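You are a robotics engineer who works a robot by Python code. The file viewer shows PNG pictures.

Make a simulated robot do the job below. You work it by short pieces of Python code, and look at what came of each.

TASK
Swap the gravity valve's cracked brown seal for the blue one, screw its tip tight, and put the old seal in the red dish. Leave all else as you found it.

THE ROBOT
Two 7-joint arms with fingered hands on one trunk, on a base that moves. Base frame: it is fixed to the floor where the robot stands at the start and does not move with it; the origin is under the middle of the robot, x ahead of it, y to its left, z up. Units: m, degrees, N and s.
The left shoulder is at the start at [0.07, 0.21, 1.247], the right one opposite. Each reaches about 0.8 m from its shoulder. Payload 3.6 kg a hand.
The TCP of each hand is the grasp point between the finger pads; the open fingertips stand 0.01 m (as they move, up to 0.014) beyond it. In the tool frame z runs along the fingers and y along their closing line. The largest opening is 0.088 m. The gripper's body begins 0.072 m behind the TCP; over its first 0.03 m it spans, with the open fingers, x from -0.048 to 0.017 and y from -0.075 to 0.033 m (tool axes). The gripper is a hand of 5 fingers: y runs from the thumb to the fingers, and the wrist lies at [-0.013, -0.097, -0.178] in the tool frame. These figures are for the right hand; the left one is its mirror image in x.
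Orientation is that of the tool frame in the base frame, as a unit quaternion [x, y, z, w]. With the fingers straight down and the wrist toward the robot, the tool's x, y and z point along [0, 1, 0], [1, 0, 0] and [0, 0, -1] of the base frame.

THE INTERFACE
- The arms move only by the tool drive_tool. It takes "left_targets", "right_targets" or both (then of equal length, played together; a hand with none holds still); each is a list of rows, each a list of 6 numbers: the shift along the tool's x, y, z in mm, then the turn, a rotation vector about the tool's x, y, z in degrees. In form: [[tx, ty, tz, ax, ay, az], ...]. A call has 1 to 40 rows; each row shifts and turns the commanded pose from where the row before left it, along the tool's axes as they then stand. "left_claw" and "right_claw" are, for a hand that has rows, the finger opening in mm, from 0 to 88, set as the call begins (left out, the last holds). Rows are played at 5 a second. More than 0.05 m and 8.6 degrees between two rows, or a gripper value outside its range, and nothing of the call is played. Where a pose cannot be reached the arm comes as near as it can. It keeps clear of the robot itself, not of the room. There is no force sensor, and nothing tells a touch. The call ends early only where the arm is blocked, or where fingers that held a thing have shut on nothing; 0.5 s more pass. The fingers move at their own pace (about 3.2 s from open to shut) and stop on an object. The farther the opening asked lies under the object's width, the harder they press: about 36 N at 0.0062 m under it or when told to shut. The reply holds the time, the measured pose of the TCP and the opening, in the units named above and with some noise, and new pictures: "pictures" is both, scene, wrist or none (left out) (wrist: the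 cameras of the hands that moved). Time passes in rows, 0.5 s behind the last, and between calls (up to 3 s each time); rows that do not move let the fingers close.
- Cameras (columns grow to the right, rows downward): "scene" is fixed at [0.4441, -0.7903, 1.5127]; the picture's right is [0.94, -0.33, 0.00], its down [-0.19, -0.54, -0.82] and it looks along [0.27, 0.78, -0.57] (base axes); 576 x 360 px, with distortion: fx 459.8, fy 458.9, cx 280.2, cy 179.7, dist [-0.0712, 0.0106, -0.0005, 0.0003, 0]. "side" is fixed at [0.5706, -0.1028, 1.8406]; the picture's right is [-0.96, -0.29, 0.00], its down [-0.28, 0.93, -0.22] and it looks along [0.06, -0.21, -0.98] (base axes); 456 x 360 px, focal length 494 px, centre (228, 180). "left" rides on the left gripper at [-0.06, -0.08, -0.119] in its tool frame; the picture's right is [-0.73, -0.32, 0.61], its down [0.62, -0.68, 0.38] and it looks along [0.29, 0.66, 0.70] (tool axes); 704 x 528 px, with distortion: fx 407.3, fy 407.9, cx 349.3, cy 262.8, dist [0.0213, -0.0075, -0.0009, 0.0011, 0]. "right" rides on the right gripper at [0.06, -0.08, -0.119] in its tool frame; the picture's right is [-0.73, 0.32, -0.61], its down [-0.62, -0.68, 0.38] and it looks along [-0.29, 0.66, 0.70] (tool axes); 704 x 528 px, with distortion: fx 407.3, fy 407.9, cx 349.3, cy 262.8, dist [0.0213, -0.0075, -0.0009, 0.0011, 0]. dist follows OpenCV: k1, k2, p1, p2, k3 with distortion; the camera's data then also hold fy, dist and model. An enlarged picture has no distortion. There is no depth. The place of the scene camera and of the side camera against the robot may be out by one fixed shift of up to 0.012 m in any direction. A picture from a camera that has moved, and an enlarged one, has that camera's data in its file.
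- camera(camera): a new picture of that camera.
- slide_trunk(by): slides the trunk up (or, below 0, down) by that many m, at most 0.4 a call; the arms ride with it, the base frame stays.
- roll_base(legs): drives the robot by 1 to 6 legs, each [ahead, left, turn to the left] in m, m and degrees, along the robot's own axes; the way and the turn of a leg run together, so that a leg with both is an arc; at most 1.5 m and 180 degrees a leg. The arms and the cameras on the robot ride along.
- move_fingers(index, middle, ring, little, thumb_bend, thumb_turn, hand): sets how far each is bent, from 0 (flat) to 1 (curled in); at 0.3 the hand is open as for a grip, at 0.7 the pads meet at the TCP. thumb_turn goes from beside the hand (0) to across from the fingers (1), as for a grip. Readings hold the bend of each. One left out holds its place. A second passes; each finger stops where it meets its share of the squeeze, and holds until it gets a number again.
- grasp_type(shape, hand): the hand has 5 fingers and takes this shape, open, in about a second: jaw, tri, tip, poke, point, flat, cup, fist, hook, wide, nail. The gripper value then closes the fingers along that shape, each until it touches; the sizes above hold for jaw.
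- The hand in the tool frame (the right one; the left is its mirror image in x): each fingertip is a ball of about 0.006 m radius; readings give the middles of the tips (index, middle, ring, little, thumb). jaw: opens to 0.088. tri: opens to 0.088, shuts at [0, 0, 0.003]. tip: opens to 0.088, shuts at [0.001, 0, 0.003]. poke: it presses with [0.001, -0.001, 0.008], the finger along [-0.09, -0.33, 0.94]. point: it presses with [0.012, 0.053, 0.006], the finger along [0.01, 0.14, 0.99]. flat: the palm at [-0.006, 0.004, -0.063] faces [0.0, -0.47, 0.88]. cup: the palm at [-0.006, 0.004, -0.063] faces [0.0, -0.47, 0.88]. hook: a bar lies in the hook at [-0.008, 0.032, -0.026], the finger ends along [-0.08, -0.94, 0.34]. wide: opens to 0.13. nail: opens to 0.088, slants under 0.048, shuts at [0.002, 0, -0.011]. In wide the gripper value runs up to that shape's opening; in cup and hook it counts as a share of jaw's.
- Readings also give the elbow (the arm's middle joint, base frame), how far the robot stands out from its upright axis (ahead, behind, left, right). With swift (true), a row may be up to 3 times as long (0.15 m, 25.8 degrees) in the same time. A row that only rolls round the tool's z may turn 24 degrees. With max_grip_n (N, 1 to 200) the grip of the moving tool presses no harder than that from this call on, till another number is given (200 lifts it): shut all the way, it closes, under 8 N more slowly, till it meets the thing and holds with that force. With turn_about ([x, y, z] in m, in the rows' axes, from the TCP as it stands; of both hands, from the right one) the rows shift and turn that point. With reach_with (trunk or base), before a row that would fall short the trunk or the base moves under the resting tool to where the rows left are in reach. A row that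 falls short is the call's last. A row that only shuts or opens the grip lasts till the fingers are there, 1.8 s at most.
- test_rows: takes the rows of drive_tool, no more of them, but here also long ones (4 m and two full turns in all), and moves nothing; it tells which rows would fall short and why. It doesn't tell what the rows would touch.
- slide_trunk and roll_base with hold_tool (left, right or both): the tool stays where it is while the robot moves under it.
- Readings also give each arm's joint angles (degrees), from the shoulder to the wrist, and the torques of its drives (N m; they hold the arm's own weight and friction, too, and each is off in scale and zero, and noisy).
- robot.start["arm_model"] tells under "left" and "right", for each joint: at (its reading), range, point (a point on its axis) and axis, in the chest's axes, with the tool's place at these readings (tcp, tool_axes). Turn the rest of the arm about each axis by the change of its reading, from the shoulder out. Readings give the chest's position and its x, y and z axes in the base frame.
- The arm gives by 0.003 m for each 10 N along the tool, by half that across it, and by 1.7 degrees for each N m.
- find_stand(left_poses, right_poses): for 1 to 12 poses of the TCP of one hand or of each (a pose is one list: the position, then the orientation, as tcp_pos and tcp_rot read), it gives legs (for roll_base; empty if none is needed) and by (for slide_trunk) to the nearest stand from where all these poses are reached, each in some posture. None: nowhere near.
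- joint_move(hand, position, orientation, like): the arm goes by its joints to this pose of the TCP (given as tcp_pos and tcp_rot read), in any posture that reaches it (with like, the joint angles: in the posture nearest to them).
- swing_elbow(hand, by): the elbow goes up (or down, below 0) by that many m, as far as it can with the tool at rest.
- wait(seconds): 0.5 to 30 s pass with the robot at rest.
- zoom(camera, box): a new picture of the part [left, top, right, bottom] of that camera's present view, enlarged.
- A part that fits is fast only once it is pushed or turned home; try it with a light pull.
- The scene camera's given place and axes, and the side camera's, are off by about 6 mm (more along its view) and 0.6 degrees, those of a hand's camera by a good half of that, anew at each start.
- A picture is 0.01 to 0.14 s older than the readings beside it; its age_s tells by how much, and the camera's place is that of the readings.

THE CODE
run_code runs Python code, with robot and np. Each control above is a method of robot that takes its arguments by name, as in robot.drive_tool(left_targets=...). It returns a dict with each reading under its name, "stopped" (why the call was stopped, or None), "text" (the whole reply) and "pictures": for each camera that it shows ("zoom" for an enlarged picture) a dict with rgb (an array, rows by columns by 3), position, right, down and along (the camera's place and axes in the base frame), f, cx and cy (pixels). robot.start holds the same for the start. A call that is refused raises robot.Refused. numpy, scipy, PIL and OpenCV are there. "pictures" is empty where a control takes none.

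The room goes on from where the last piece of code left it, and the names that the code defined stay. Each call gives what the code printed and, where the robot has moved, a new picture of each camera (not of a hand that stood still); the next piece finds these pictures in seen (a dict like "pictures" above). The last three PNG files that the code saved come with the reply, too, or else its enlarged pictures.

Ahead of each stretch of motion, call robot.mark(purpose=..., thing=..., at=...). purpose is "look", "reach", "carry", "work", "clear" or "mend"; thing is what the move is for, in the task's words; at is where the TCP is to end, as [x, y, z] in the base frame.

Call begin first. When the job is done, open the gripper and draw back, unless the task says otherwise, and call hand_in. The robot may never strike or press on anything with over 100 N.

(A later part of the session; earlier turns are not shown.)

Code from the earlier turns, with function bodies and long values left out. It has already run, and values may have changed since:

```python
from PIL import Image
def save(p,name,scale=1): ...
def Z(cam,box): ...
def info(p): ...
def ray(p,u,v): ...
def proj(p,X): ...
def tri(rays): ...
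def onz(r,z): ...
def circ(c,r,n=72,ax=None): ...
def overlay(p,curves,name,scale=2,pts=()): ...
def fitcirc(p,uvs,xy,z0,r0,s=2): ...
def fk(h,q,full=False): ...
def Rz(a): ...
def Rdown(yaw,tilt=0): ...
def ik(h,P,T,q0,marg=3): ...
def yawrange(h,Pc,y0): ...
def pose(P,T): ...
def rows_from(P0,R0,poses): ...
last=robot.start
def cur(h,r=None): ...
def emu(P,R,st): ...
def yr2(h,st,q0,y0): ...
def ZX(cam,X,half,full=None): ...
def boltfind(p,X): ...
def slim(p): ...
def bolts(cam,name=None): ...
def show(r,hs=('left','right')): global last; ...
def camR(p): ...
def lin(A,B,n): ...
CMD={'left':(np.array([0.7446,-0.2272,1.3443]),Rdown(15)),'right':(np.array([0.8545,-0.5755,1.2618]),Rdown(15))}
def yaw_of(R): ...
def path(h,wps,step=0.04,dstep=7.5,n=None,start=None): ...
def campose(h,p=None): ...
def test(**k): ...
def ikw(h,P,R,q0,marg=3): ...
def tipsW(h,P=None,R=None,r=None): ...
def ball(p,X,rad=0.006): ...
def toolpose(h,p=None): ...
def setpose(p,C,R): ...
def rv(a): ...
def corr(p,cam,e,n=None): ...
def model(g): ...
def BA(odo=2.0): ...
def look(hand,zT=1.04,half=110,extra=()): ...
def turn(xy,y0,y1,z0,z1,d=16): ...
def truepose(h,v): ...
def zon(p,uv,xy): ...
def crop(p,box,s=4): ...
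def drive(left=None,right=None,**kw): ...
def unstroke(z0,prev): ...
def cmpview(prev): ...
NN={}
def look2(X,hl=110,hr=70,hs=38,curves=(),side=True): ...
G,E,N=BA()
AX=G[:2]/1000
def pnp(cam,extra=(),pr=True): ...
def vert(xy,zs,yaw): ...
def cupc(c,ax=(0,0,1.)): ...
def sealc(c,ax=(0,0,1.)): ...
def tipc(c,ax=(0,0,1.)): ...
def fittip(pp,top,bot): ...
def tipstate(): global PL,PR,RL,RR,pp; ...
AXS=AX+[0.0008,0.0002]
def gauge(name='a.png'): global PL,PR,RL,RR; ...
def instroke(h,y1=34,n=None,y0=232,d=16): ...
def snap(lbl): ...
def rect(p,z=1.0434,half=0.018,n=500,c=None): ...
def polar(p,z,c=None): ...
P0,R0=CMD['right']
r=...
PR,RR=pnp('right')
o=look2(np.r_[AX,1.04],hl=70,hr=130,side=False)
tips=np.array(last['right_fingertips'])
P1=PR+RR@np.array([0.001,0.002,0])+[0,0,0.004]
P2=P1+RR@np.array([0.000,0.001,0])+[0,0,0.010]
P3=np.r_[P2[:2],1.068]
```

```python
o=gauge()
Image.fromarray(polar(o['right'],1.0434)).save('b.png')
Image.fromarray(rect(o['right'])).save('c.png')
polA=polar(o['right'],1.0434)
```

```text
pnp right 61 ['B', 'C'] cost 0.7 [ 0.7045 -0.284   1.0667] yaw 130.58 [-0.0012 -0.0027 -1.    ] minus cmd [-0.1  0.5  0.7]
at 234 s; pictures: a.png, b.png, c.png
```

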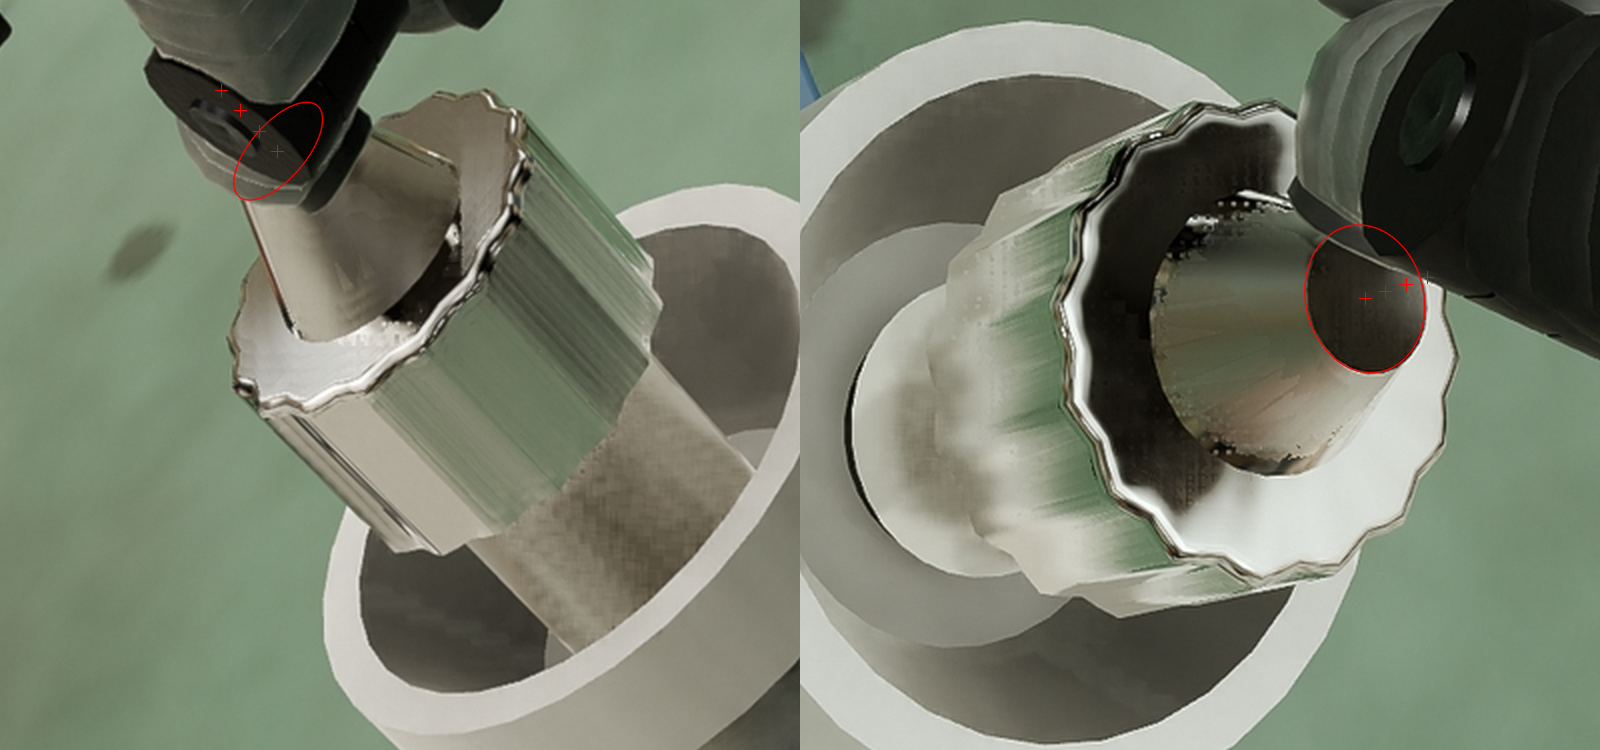

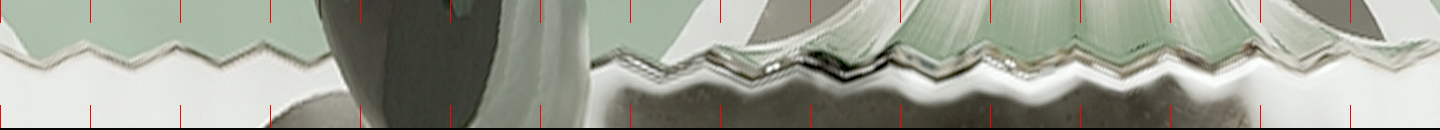

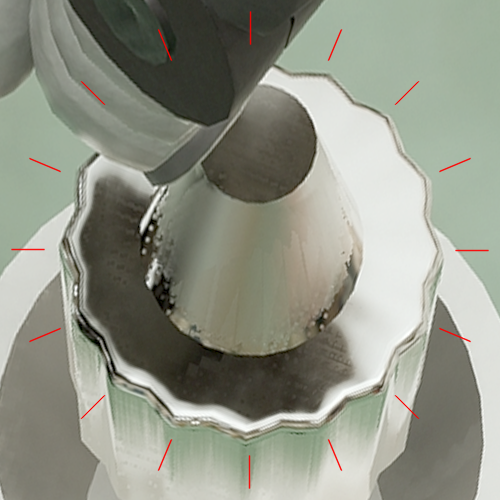

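```python
CMD['right']=((PR+CMD['right'][0])/2,CMD['right'][1])
robot.mark(purpose='mend',thing='tip',at=[float(AXS[0]),float(AXS[1]),1.0375])
rows=path('right',[(np.r_[AXS,1.070],Rdown(135))],n=6)+vert(AXS,[1.068,1.062,1.052,1.043,1.0375],135)
r=drive(right=rows,right_claw=42)
o=gauge()
```

```text
t 237.0 stopped None chest [0.3495, -0.3228, 1.3767] base [0.3441, -0.3217, 15.0]
right [ 0.7164 -0.2892  1.0382] yaw 134.8 z [-0.0034  0.0029 -1.    ] open 0.0417 tri bend [0.51, 0.51, 0.95, 0.96, 0.5, 1.0]
   q [93.4, 35.8, -125.1, 109.7, 123.7, -37.7, -74.3] tq [11.31, 0.28, 4.91, -1.21, 0.28, -0.02, -0.07] elbow [0.7641, -0.5943, 1.374]
   tips [[0.0065, 0.0274, 0.0032], [-0.0068, 0.0263, 0.0033], [-0.0216, -0.0063, -0.0462], [-0.0298, -0.0063, -0.0518], [-0.001, -0.0278, 0.0022]]
   err right [-0.1  0.1  0.7] [ 0.17  0.19 -0.23] open 0.0417
pnp right 63 ['A', 'B', 'C'] cost 1.5 [ 0.7154 -0.289   1.0375] yaw 134.80 [-0.0025  0.0029 -1.    ] minus cmd [-1.2  0.2  0. ]
at 237 s; pictures: scene, right, side, a.png
```

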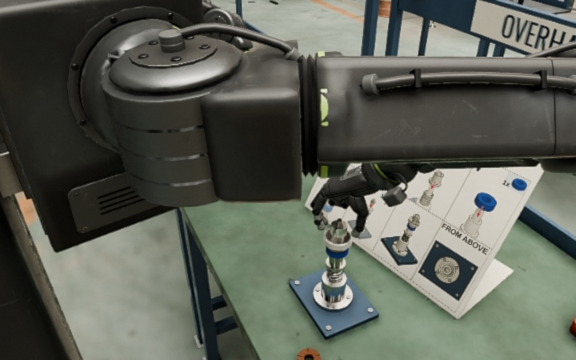

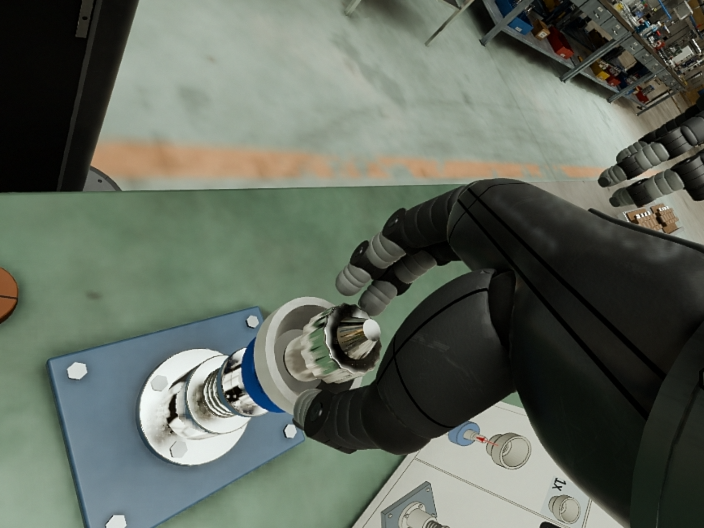

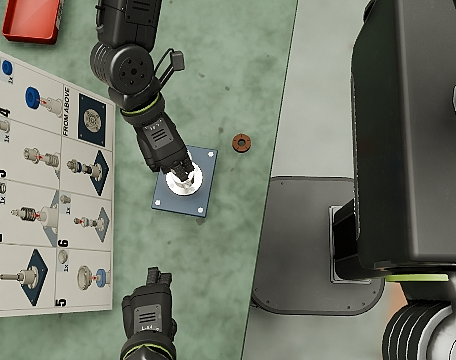

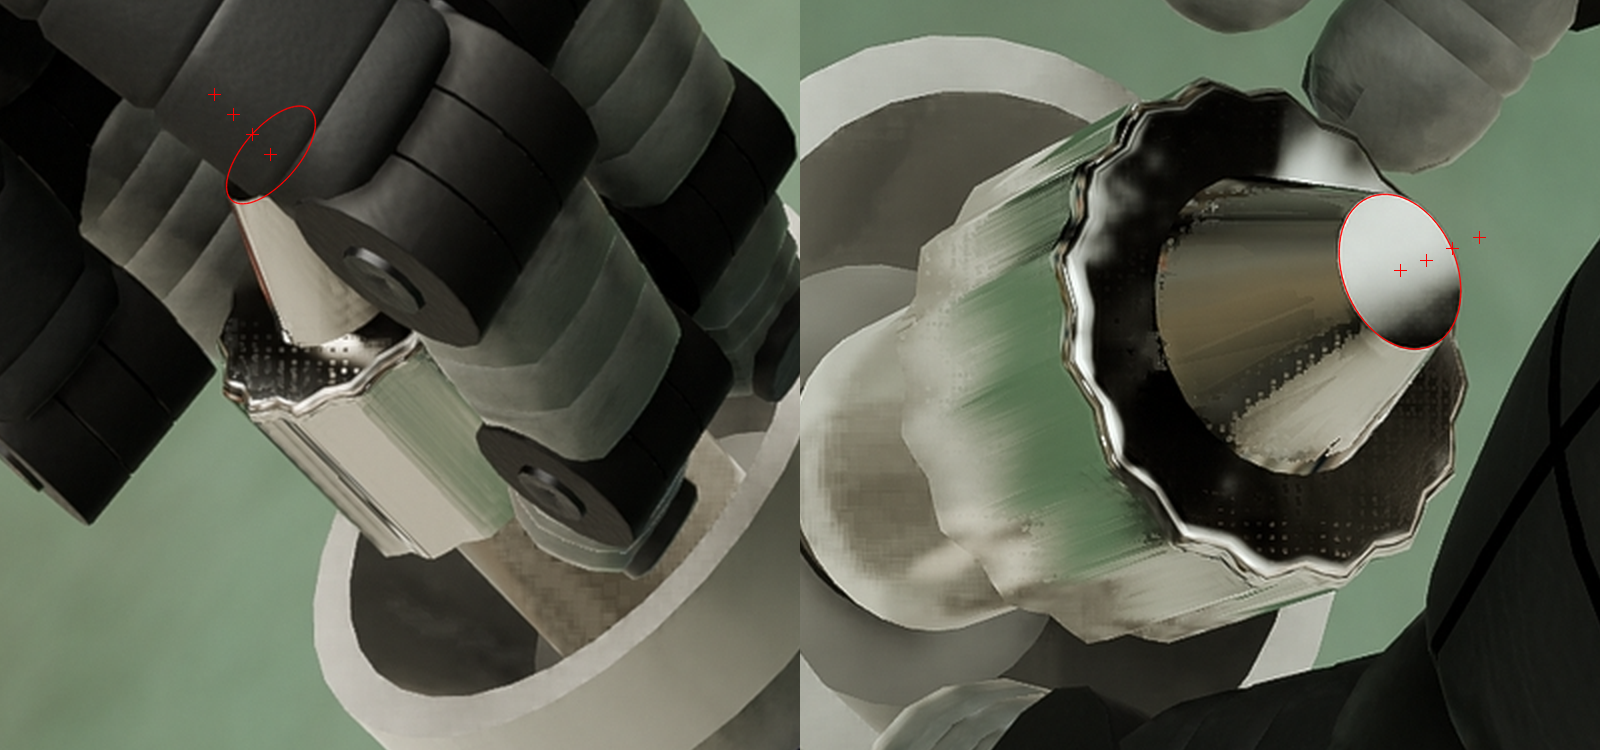

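```python
polB=polar(o['right'],1.0434)
robot.mark(purpose='work',thing='tip',at=[float(AXS[0]),float(AXS[1]),1.0375])
r=drive(right=vert(AXS,[1.0375]*3,135),right_claw=0,max_grip_n=25)
tq0=np.array(r['right_joint torques'])
o=gauge('c.png');polC=polar(o['right'],1.0434)
r=drive(right=turn(AXS,135,121,1.0375,1.0373,d=4))
print(np.array(r['right_joint torques'])-tq0)
o=gauge();polD=polar(o['right'],1.0434)
Image.fromarray(np.vstack([polA,polB,polC,polD])).save('b.png')
```

```text
t 239.1 stopped None chest [0.3507, -0.3215, 1.3755] base [0.3441, -0.3217, 15.0]
right [ 0.7154 -0.2874  1.0387] yaw 134.7 z [ 0.0003  0.0045 -1.    ] open 0.0161 tri bend [0.62, 0.63, 0.99, 1.0, 0.59, 1.0]
   q [93.6, 35.7, -125.2, 109.8, 123.8, -37.4, -74.2] tq [10.99, 0.37, 3.99, -0.14, 0.29, -0.46, 0.02] elbow [0.7646, -0.594, 1.3778]
   tips [[0.0072, 0.014, 0.003], [-0.0055, 0.0133, 0.0025], [-0.0214, -0.0059, -0.0519], [-0.0297, -0.0058, -0.0582], [0.0007, -0.0175, 0.002]]
   err right [-1.1  1.9  1.2] [ 0.26 -0.02 -0.33] open 0.0161
pnp right 65 ['A', 'B', 'C'] cost 1.9 [ 0.7155 -0.2879  1.038 ] yaw 134.72 [-0.0014  0.0037 -1.    ] minus cmd [-1.   1.4  0.5]
t 240.7 stopped None chest [0.3504, -0.321, 1.376] base [0.3441, -0.3217, 15.0]
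right [ 0.7164 -0.2891  1.0383] yaw 121.2 z [-0.0033 -0.003  -1.    ] open 0.0142 tri bend [0.61, 0.63, 1.0, 1.0, 0.6, 1.0]
   q [94.5, 38.6, -127.2, 114.2, 114.4, -28.7, -56.1] tq [9.13, 1.2, 2.96, -0.49, 0.1, -0.49, 0.08] elbow [0.7625, -0.607, 1.3788]
   tips [[0.0101, 0.0138, 0.0037], [-0.0078, 0.0124, 0.0041], [-0.0216, -0.0042, -0.0548], [-0.0315, -0.0045, -0.0583], [-0.0019, -0.0162, 0.0019]]
   err right [-0.1  0.2  1. ] [-0.17  0.19  0.21] open 0.0142
[-1.86  0.83 -1.03 -0.35 -0.19 -0.03  0.06]
pnp right 67 ['B', 'C'] cost 1.0 [ 0.7172 -0.2887  1.0379] yaw 121.25 [-0.0023  0.0014 -1.    ] minus cmd [0.6 0.6 0.6]
at 241 s; pictures: scene, right, side, c.png, a.png, b.png
```

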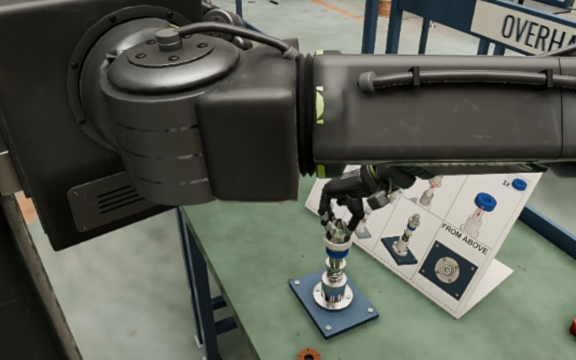

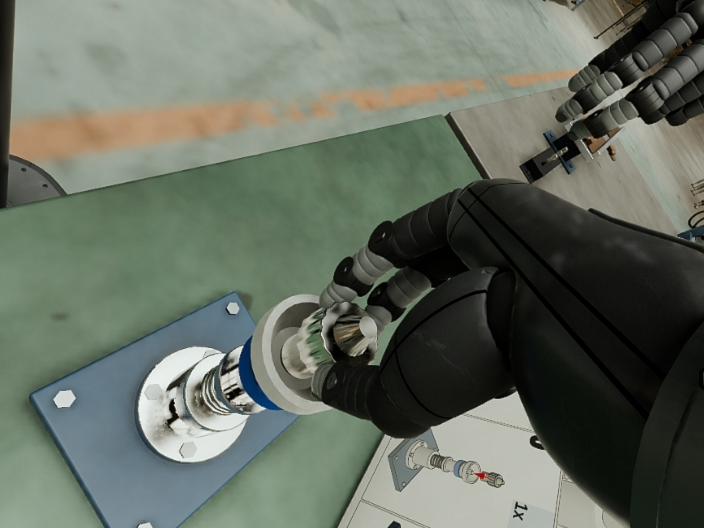

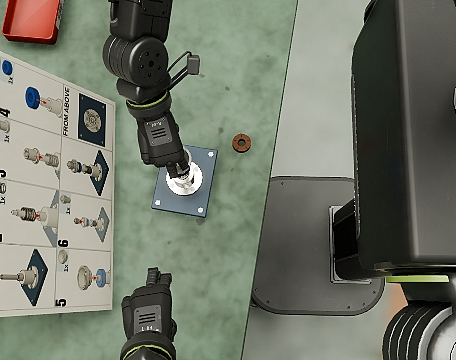

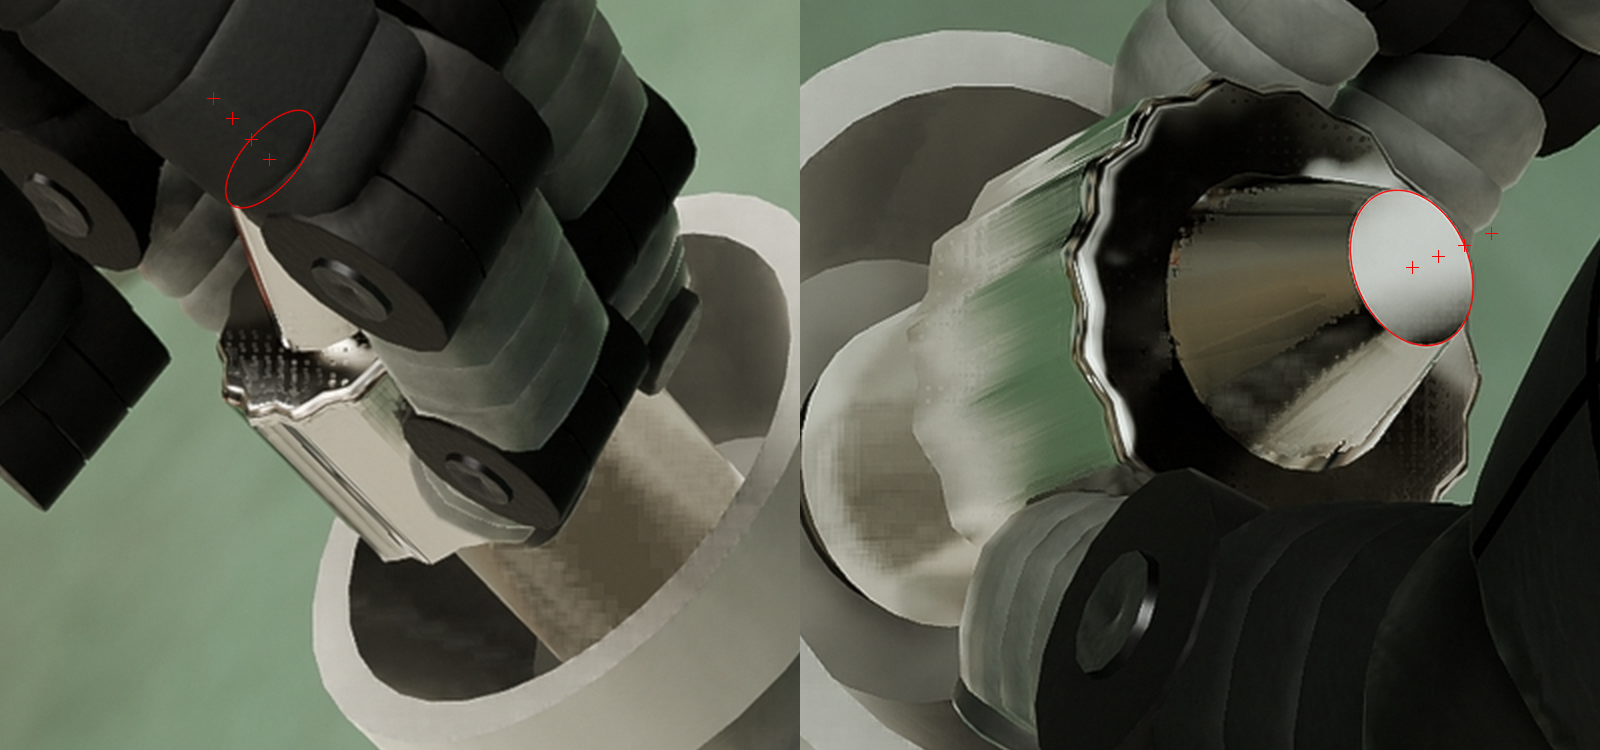

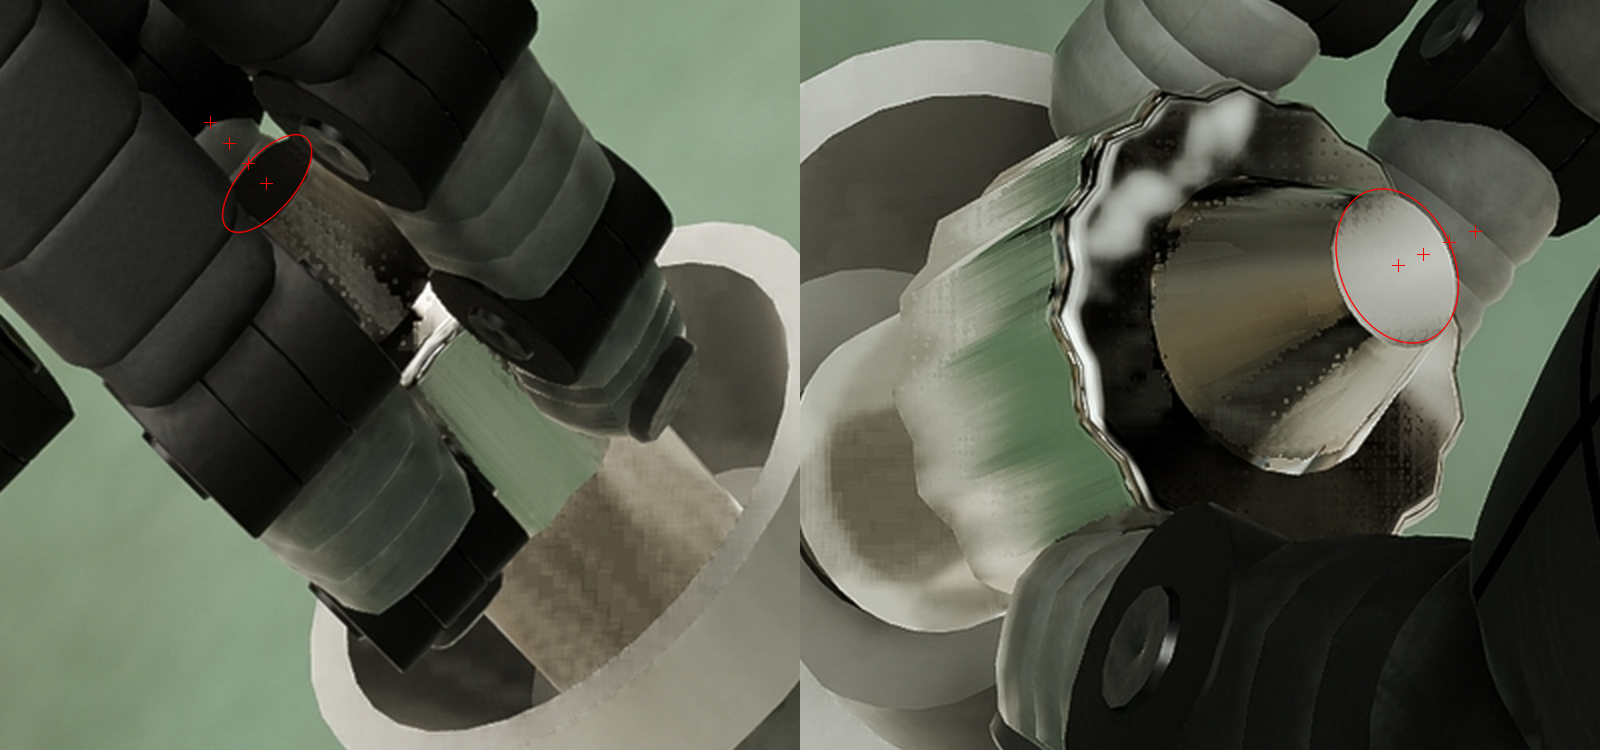

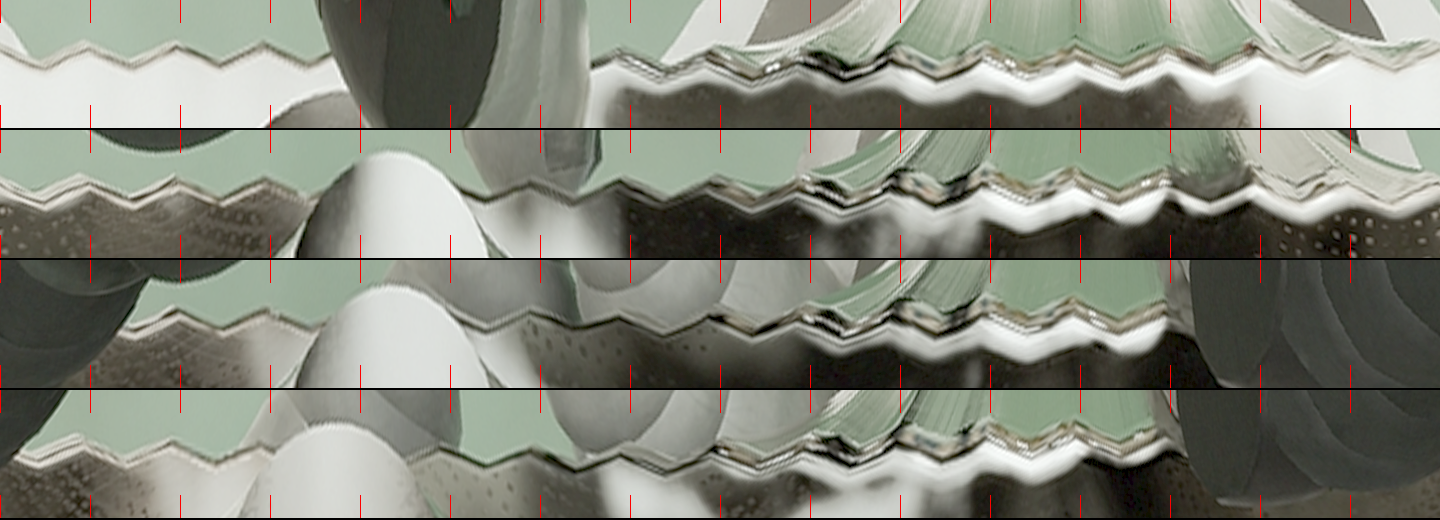

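```python
X=np.array([0.626,-0.395,0.872])
ps=corr(ZX('side',X,38),'side',E['side']);overlay(ps,sealc(X,np.array([0,0,1.])),'a.png')
pl=corr(ZX('left',X,60),'left',E['left'],NN['left']);overlay(pl,sealc(X,np.array([0,0,1.])),'b.png')
D=np.array([1.144,-0.562,0.885])
DC=np.array([[1.078,-0.499,0.885],[1.182,-0.482,0.885],[1.212,-0.623,0.885],[1.105,-0.645,0.885],[1.078,-0.499,0.885]])
pd=corr(Z('side',[0,0,120,95]),'side',E['side']);overlay(pd,[DC],'c.png')
```

```text
at 241 s; pictures: a.png, b.png, c.png
```

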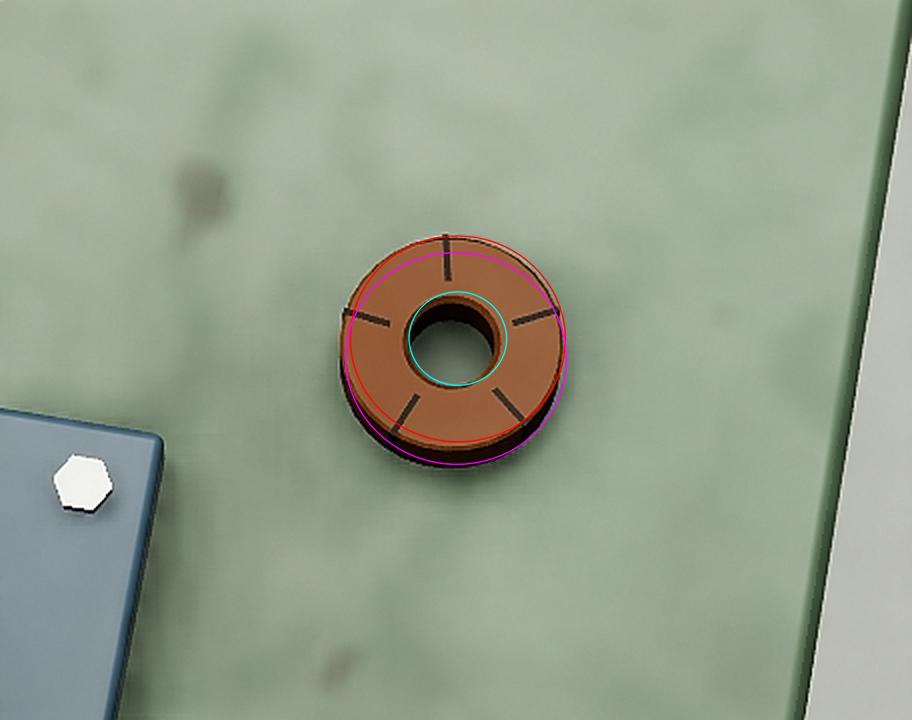

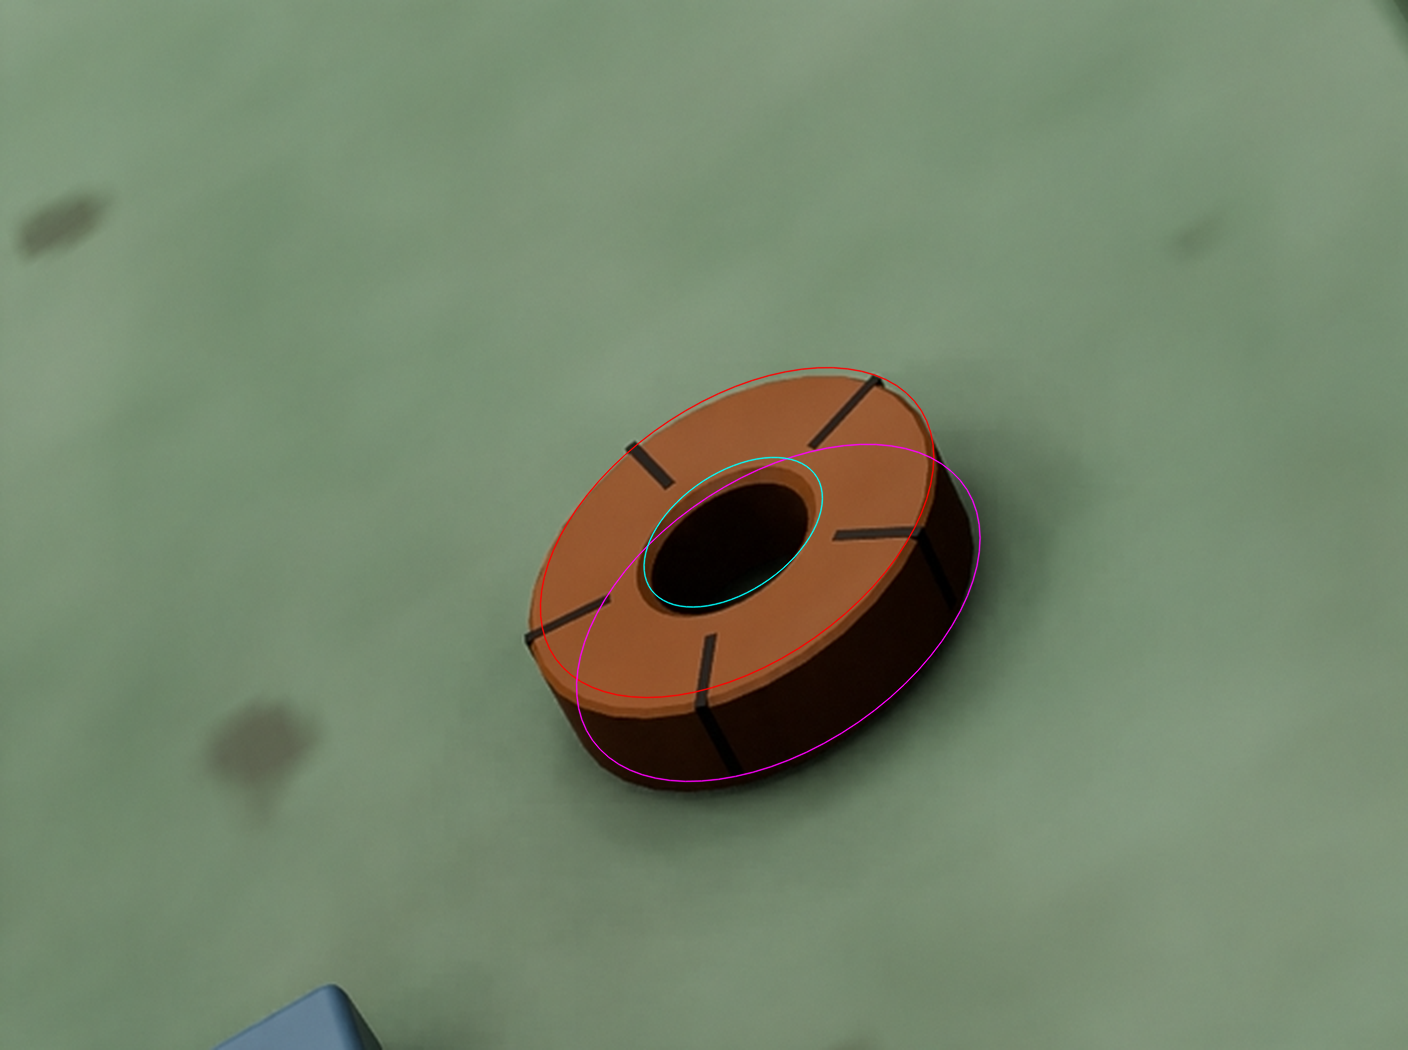

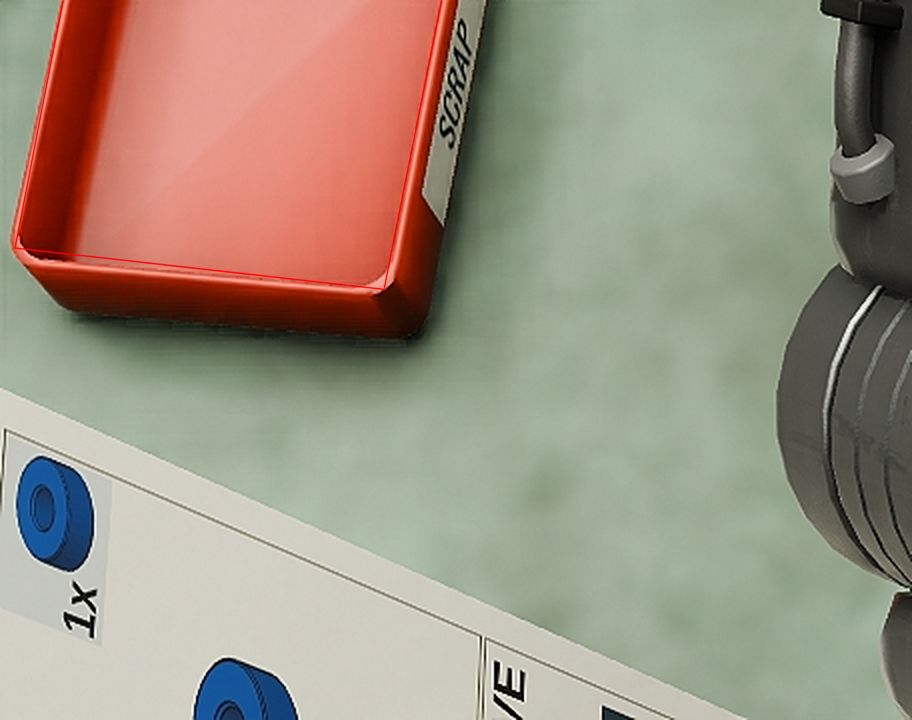

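```python
OLD=onz(ray(ps,452,341),0.872);print(OLD,onz(ray(pl,727,541),0.872))
CH=np.array([0.3495,-0.322,1.376]);CH0=CH.copy()
q0=np.array(last['right_joint angles'])
am=robot.start['arm_model']['right'];print([j['range'] for j in am['joints']] if 'joints' in am else am)
for y in (60,70,80,90):
    q,e,el=ikw('right',np.r_[OLD[:2],0.870],Rdown(y),q0);print(y,np.round(q),e,el)
qs=q
for dz in (0,0.05,0.1,0.15,0.2,0.25):
    CH=CH0-[0,0,dz]
    for y,t in((0,0),(0,10),(0,20),(20,0),(20,10),(20,20),(40,0),(40,10),(40,20)):
        q,e,el=ikw('right',np.array([1.135,-0.56,0.876]),Rdown(y,t),qs)
        print(dz,y,t,np.round(q),np.round(e,4),el)
CH=CH0.copy()
```

```text
[ 0.5375 -0.358   0.872 ] [ 0.5836 -0.2995  0.872 ]
{'at': [28.68, 104.44, -23.36, 127.12, -97.85, 56.07, -142.46], 'range': [[-66.0, 170.0], [-23.0, 147.0], [-147.0, 147.0], [2.0, 144.0], [-164.0, 164.0], [-81.0, 81.0], [-172.0, 172.0]], 'point': [[0.0677, -0.1406, 0.0005], [0.0677, -0.2086, 0.0006], [0.0566, -0.2976, 0.0208], [0.0596, -0.5084, 0.0711], [0.1545, -0.4855, 0.0736], [0.3251, -0.3854, 0.064], [0.3583, -0.3855, 0.0201]], 'axis': [[0.0, -1.0, 0.0014], [-0.8764, -0.0007, -0.4816], [-0.1201, -0.9681, 0.2199], [-0.0807, 0.2303, 0.9698], [0.8615, 0.5055, -0.0484], [-0.4856, 0.7923, -0.3694], [0.604, -0.0014, -0.797]], 'slides': [False, False, False, False, False, False, False], 'tcp': [0.4225, -0.3731, -0.1136], 'tool_axes': [[0.0, 1.0, -0.0018], [1.0, 0.0, 0.0027], [0.0027, -0.0018, -1.0]]}
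60 [  32.   47. -119.  123.  152.   56. -101.] 0.05522244374644221 [ 0.629  -0.6772  1.1767]
70 [ -2.  52. -75. 123. -12. -39.  36.] 0.017881046777783897 [ 0.5252 -0.7219  1.1642]
80 [  5.  53. -80. 123.  -2. -36.  24.] 0.0405624730421409 [ 0.5488 -0.7209  1.1708]
90 [  9.  54. -82. 122.  11. -33.   8.] 0.016147924726909228 [ 0.5633 -0.7185  1.1745]
0 0 0 [ 54.  23. -62.  11.  63. -17.   7.] 49.6666 [ 0.7305 -0.5343  1.2165]
0 0 10 [ 52.  23. -66.  11.  61.  -8.  15.] 39.1948 [ 0.7247 -0.5351  1.2073]
0 0 20 [ 48.  21. -35.  11. -22.  -0.  68.] 33.5955 [ 0.7176 -0.5354  1.1972]
0 20 0 [ 54.  25. -59.  11.  95. -19. -42.] 58.073 [ 0.7303 -0.5448  1.2182]
0 20 10 [ 51.  25. -51.  11. 113. -15. -65.] 50.1173 [ 0.7243 -0.5491  1.2098]
0 20 20 [ 50.  26. -68.  11.  -7.  14.  73.] 46.709 [ 0.7173 -0.5526  1.2004]
0 40 0 [ 54.  26. -56.  11. 108. -27. -72.] 71.9629 [ 0.7309 -0.5525  1.2214]
0 40 10 [ 55.  28. -90.  11. -14.  24.  85.] 68.2875 [ 0.7252 -0.5592  1.2141]
0 40 20 [ 51.  28. -73.  11. -12.  26.  71.] 68.3189 [ 0.7187 -0.5645  1.2061]
0.05 0 0 [ 57.  23. -42.  11.  51. -25.  -0.] 28.304 [ 0.7423 -0.5366  1.1879]
0.05 0 10 [ 55.  23. -47.  11.  57. -15.  -2.] 15.0593 [ 0.7368 -0.538   1.1779]
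0.05 0 20 [ 53.  23. -57.  11.  74.  -3.  -7.] 6.5295 [ 0.7291 -0.5396  1.1651]
0.05 20 0 [ 58.  26. -53.  11.  87. -27. -39.] 37.6803 [ 0.7413 -0.5486  1.1892]
0.05 20 10 [ 55.  26. -46.  11. 101. -22. -57.] 27.6901 [ 0.7354 -0.5543  1.1798]
0.05 20 20 [  58.   28. -111.   11.   31.   18.   76.] 22.3229 [ 0.7279 -0.5592  1.1685]
0.05 40 0 [ 59.  28. -59.  11. 107. -33. -68.] 52.9102 [ 0.7412 -0.5569  1.1919]
0.05 40 10 [ 56.  29. -55.  11. 121. -32. -82.] 47.8936 [ 0.7353 -0.5648  1.1836]
0.05 40 20 [ 55.  30. -75.  11. -18.  31.  79.] 46.779 [ 0.7285 -0.5713  1.174 ]
0.1 0 0 [ 62.  23. -34.  11.  45. -33.  -3.] 11.1954 [ 0.753  -0.5388  1.1621]
0.1 0 10 [ 55.  30. -51.  27.  50. -26.  13.] 0.0247 [ 0.7341 -0.5751  1.1359]
0.1 0 20 [ 47.  35. -48.  39.  26. -19.  37.] 0.0075 [ 0.7107 -0.6036  1.1126]
0.1 20 0 [ 62.  26. -45.  11.  77. -35. -38.] 21.2647 [ 0.7514 -0.5521  1.1626]
0.1 20 10 [ 60.  28. -53.  11. 101. -29. -52.] 9.3089 [ 0.7459 -0.5593  1.1527]
0.1 20 20 [ 56.  28. -38.  12. 112. -26. -74.] 1.726 [ 0.738  -0.5666  1.1394]
0.1 40 0 [ 63.  28. -51.  11.  96. -41. -64.] 37.4759 [ 0.7505 -0.5609  1.1644]
0.1 40 10 [ 60.  30. -49.  11. 110. -39. -77.] 31.1267 [ 0.7447 -0.5702  1.1553]
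0.1 40 20 [ 59.  32. -72.  11. -27.  37.  86.] 28.6355 [ 0.7378 -0.5778  1.1445]
0.15 0 0 [ 64.  28. -47.  21.  52. -42.   4.] 0.0411 [ 0.754  -0.5615  1.1239]
0.15 0 10 [ 55.  38. -51.  44.  43. -36.  23.] 0.009 [ 0.7253 -0.6146  1.0948]
0.15 0 20 [ 47.  41. -47.  53.  26. -28.  39.] 0.0043 [ 0.7043 -0.6341  1.0748]
0.15 20 0 [ 67.  27. -43.  11.  72. -43. -36.] 8.7012 [ 0.7597 -0.555   1.1376]
0.15 20 10 [ 57.  33. -35.  28.  72. -38. -33.] 0.0321 [ 0.7364 -0.5934  1.1013]
0.15 20 20 [ 48.  37. -33.  40.  78. -28. -36.] 0.0237 [ 0.711  -0.6204  1.0742]
0.15 40 0 [ 69.  30. -61.  11. 101. -47. -61.] 25.5095 [ 0.7583 -0.5642  1.1384]
0.15 40 10 [ 66.  32. -61.  11. 117. -44. -73.] 17.857 [ 0.7529 -0.5746  1.1288]
0.15 40 20 [ 62.  33. -52.  11. 126. -44. -85.] 13.8233 [ 0.7462 -0.5835  1.1169]
0.2 0 0 [ 64.  35. -48.  37.  50. -52.  12.] 0.0141 [ 0.7474 -0.5956  1.08  ]
0.2 0 10 [ 56.  42. -49.  52.  43. -44.  25.] 0.0066 [ 0.7234 -0.6338  1.0592]
0.2 0 20 [ 49.  45. -46.  61.  29. -36.  38.] 0.0034 [ 0.7033 -0.6529  1.0411]
0.2 20 0 [ 70.  29. -38.  16.  63. -51. -31.] 0.1072 [ 0.7625 -0.5655  1.1049]
0.2 20 10 [ 57.  40. -41.  41.  69. -42. -20.] 0.0234 [ 0.7293 -0.6244  1.0624]
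0.2 20 20 [ 50.  44. -40.  50.  73. -31. -20.] 0.0157 [ 0.707  -0.6497  1.044 ]
0.2 40 0 [ 73.  30. -56.  11.  93. -53. -58.] 16.8018 [ 0.7642 -0.5666  1.1132]
0.2 40 10 [ 70.  32. -44.  11.  96. -52. -68.] 7.9179 [ 0.7594 -0.5779  1.1035]
0.2 40 20 [ 68.  35. -62.  12. 131. -49. -80.] 2.378 [ 0.753  -0.5887  1.091 ]
0.25 0 0 [ 67.  38. -48.  43.  49. -59.  14.] 0.0109 [ 0.7477 -0.6092  1.0458]
0.25 0 10 [ 63.  46. -55.  58.  47. -48.  28.] 0.0211 [ 0.7261 -0.6494  1.0362]
0.25 0 20 [ 56.  50. -54.  67.  34. -40.  41.] 0.0255 [ 0.7075 -0.6706  1.0222]
0.25 20 0 [ 70.  35. -41.  31.  63. -58. -21.] 0.024 [ 0.7556 -0.5948  1.0574]
0.25 20 10 [ 60.  43. -42.  48.  67. -48. -14.] 0.0125 [ 0.7289 -0.6391  1.0286]
0.25 20 20 [ 55.  49. -46.  57.  72. -34. -11.] 0.0127 [ 0.7074 -0.6688  1.0194]
0.25 40 0 [ 79.  31. -62.  11.  96. -59. -56.] 11.1514 [ 0.7682 -0.5682  1.0885]
0.25 40 10 [ 75.  33. -43.  12.  91. -57. -63.] 1.1311 [ 0.7638 -0.581   1.0783]
0.25 40 20 [ 62.  39. -31.  30.  93. -53. -62.] 0.031 [ 0.7384 -0.6218  1.0325]
at 241 s; pictures: none, as the robot has not moved
```

```python
O1=onz(ray(ps,226,170.5),0.872);O2=onz(ray(pl,727/2,541/2),0.872);OLD=(O1+O2)/2;print(O1,O2)
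def follow(h,poses,q):
    out=[]
    for P,R in poses:
        q,e,el=ikw(h,P,R,q);out.append((q.copy(),e,el))
    return out
for dz in (0,0.08,0.12,0.15):
    for y in (60,75,90,105,120):
        CH=CH0.copy()
        pp=path('right',[(np.r_[AXS,1.08],Rdown(121)),(np.r_[OLD[:2],1.07],Rdown(y)),(np.r_[OLD[:2],0.87+dz],Rdown(y))],step=0.02,dstep=4)
        f=follow('right',pp,q0)
        print(dz,y,np.round(f[-1][0]),'maxerr %.1f'%max(x[1] for x in f),'max elbow %.0f'%max(x[0][3] for x in f),f[-1][2]-[0,0,dz])
```

```text
[ 0.6267 -0.3942  0.872 ] [ 0.6266 -0.3941  0.872 ]
0 60 [-15.  51. -47. 120.   8. -35.  19.] maxerr 57.7 max elbow 141 [ 0.4951 -0.7332  1.1702]
0 75 [ -9.  54. -51. 118.  29. -32.  -6.] maxerr 42.2 max elbow 141 [ 0.5189 -0.7358  1.1776]
0 90 [ -7.  52. -47. 115.  51. -38. -37.] maxerr 27.9 max elbow 141 [ 0.5225 -0.7294  1.1714]
0 105 [  5.  54. -57. 112.  65. -41. -54.] maxerr 13.5 max elbow 141 [ 0.5601 -0.7245  1.1795]
0 120 [  71.   44. -140.  109.   93.   -8.  -60.] maxerr 0.1 max elbow 141 [ 0.726  -0.6455  1.28  ]
0.08 60 [-15.  59. -44. 136.  12. -45.  23.] maxerr 57.5 max elbow 141 [ 0.5095 -0.7563  1.1217]
0.08 75 [-10.  61. -45. 134.  30. -41.   0.] maxerr 41.9 max elbow 141 [ 0.5282 -0.7586  1.1305]
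0.08 90 [ -8.  60. -41. 131.  50. -45. -27.] maxerr 27.8 max elbow 141 [ 0.5329 -0.753   1.124 ]
0.08 105 [ 14.  64. -63. 128.  64. -43. -40.] maxerr 13.3 max elbow 141 [ 0.5874 -0.7486  1.1483]
0.08 120 [  85.   51. -143.  124.   81.  -14.  -44.] maxerr 0.2 max elbow 141 [ 0.7242 -0.6737  1.2564]
0.12 60 [-13.  63. -42. 141.  18. -47.  23.] maxerr 57.3 max elbow 141 [ 0.5239 -0.7647  1.0987]
0.12 75 [ -9.  65. -42. 141.  32. -46.   4.] maxerr 41.7 max elbow 141 [ 0.5378 -0.7672  1.1085]
0.12 90 [ -7.  63. -39. 138.  51. -49. -22.] maxerr 27.5 max elbow 141 [ 0.5419 -0.7619  1.1014]
0.12 105 [ 21.  68. -66. 134.  65. -44. -35.] maxerr 13.2 max elbow 141 [ 0.5984 -0.7568  1.1332]
0.12 120 [  92.   55. -144.  131.   83.  -19.  -43.] maxerr 0.1 max elbow 141 [ 0.7156 -0.6898  1.241 ]
0.15 60 [ -6.  68. -43. 141.  30. -43.  21.] maxerr 58.3 max elbow 141 [ 0.5477 -0.7712  1.091 ]
0.15 75 [ -4.  68. -42. 141.  45. -44.  -0.] maxerr 42.9 max elbow 141 [ 0.554  -0.7712  1.0951]
0.15 90 [ -4.  66. -38. 141.  56. -50. -20.] maxerr 27.7 max elbow 141 [ 0.553  -0.7666  1.0856]
0.15 105 [ 27.  71. -68. 139.  68. -46. -32.] maxerr 13.3 max elbow 141 [ 0.6057 -0.7616  1.1224]
0.15 120 [  98.   58. -144.  135.   86.  -23.  -44.] maxerr 0.0 max elbow 141 [ 0.7068 -0.7017  1.2278]
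at 241 s; pictures: none, as the robot has not moved
```

```python
CH=CH0.copy()
def plan(dz,y,yd=5,td=8):
    a=[(np.r_[AXS,1.075],Rdown(121)),(np.array([0.69,-0.35,1.07]),Rdown(121+(y-121)*0.3)),(np.r_[OLD[:2],0.90+dz],Rdown(y)),(np.r_[OLD[:2],0.87+dz],Rdown(y))]
    b=[(np.array([0.635,-0.405,0.905+dz]),Rdown(y-3)),(np.array([0.78,-0.50,0.93+dz]),Rdown(70)),(np.array([1.0,-0.55,0.935+dz]),Rdown(25,td/2)),(np.array([1.135,-0.56,0.92+dz]),Rdown(yd,td)),(np.array([1.135,-0.56,0.876+dz]),Rdown(yd,td))]
    return a+b
for dz,y in((0.14,110),(0.14,120),(0.16,115),(0.12,105),(0.18,120)):
    print(dz,y,test(right=plan(dz,y)),'\n')
```

```text
0.14 110 every row is in reach 

0.14 120 every row is in reach 

0.16 115 every row is in reach 

0.12 105 every row is in reach 

0.18 120 every row is in reach
at 241 s; pictures: scene, side
```

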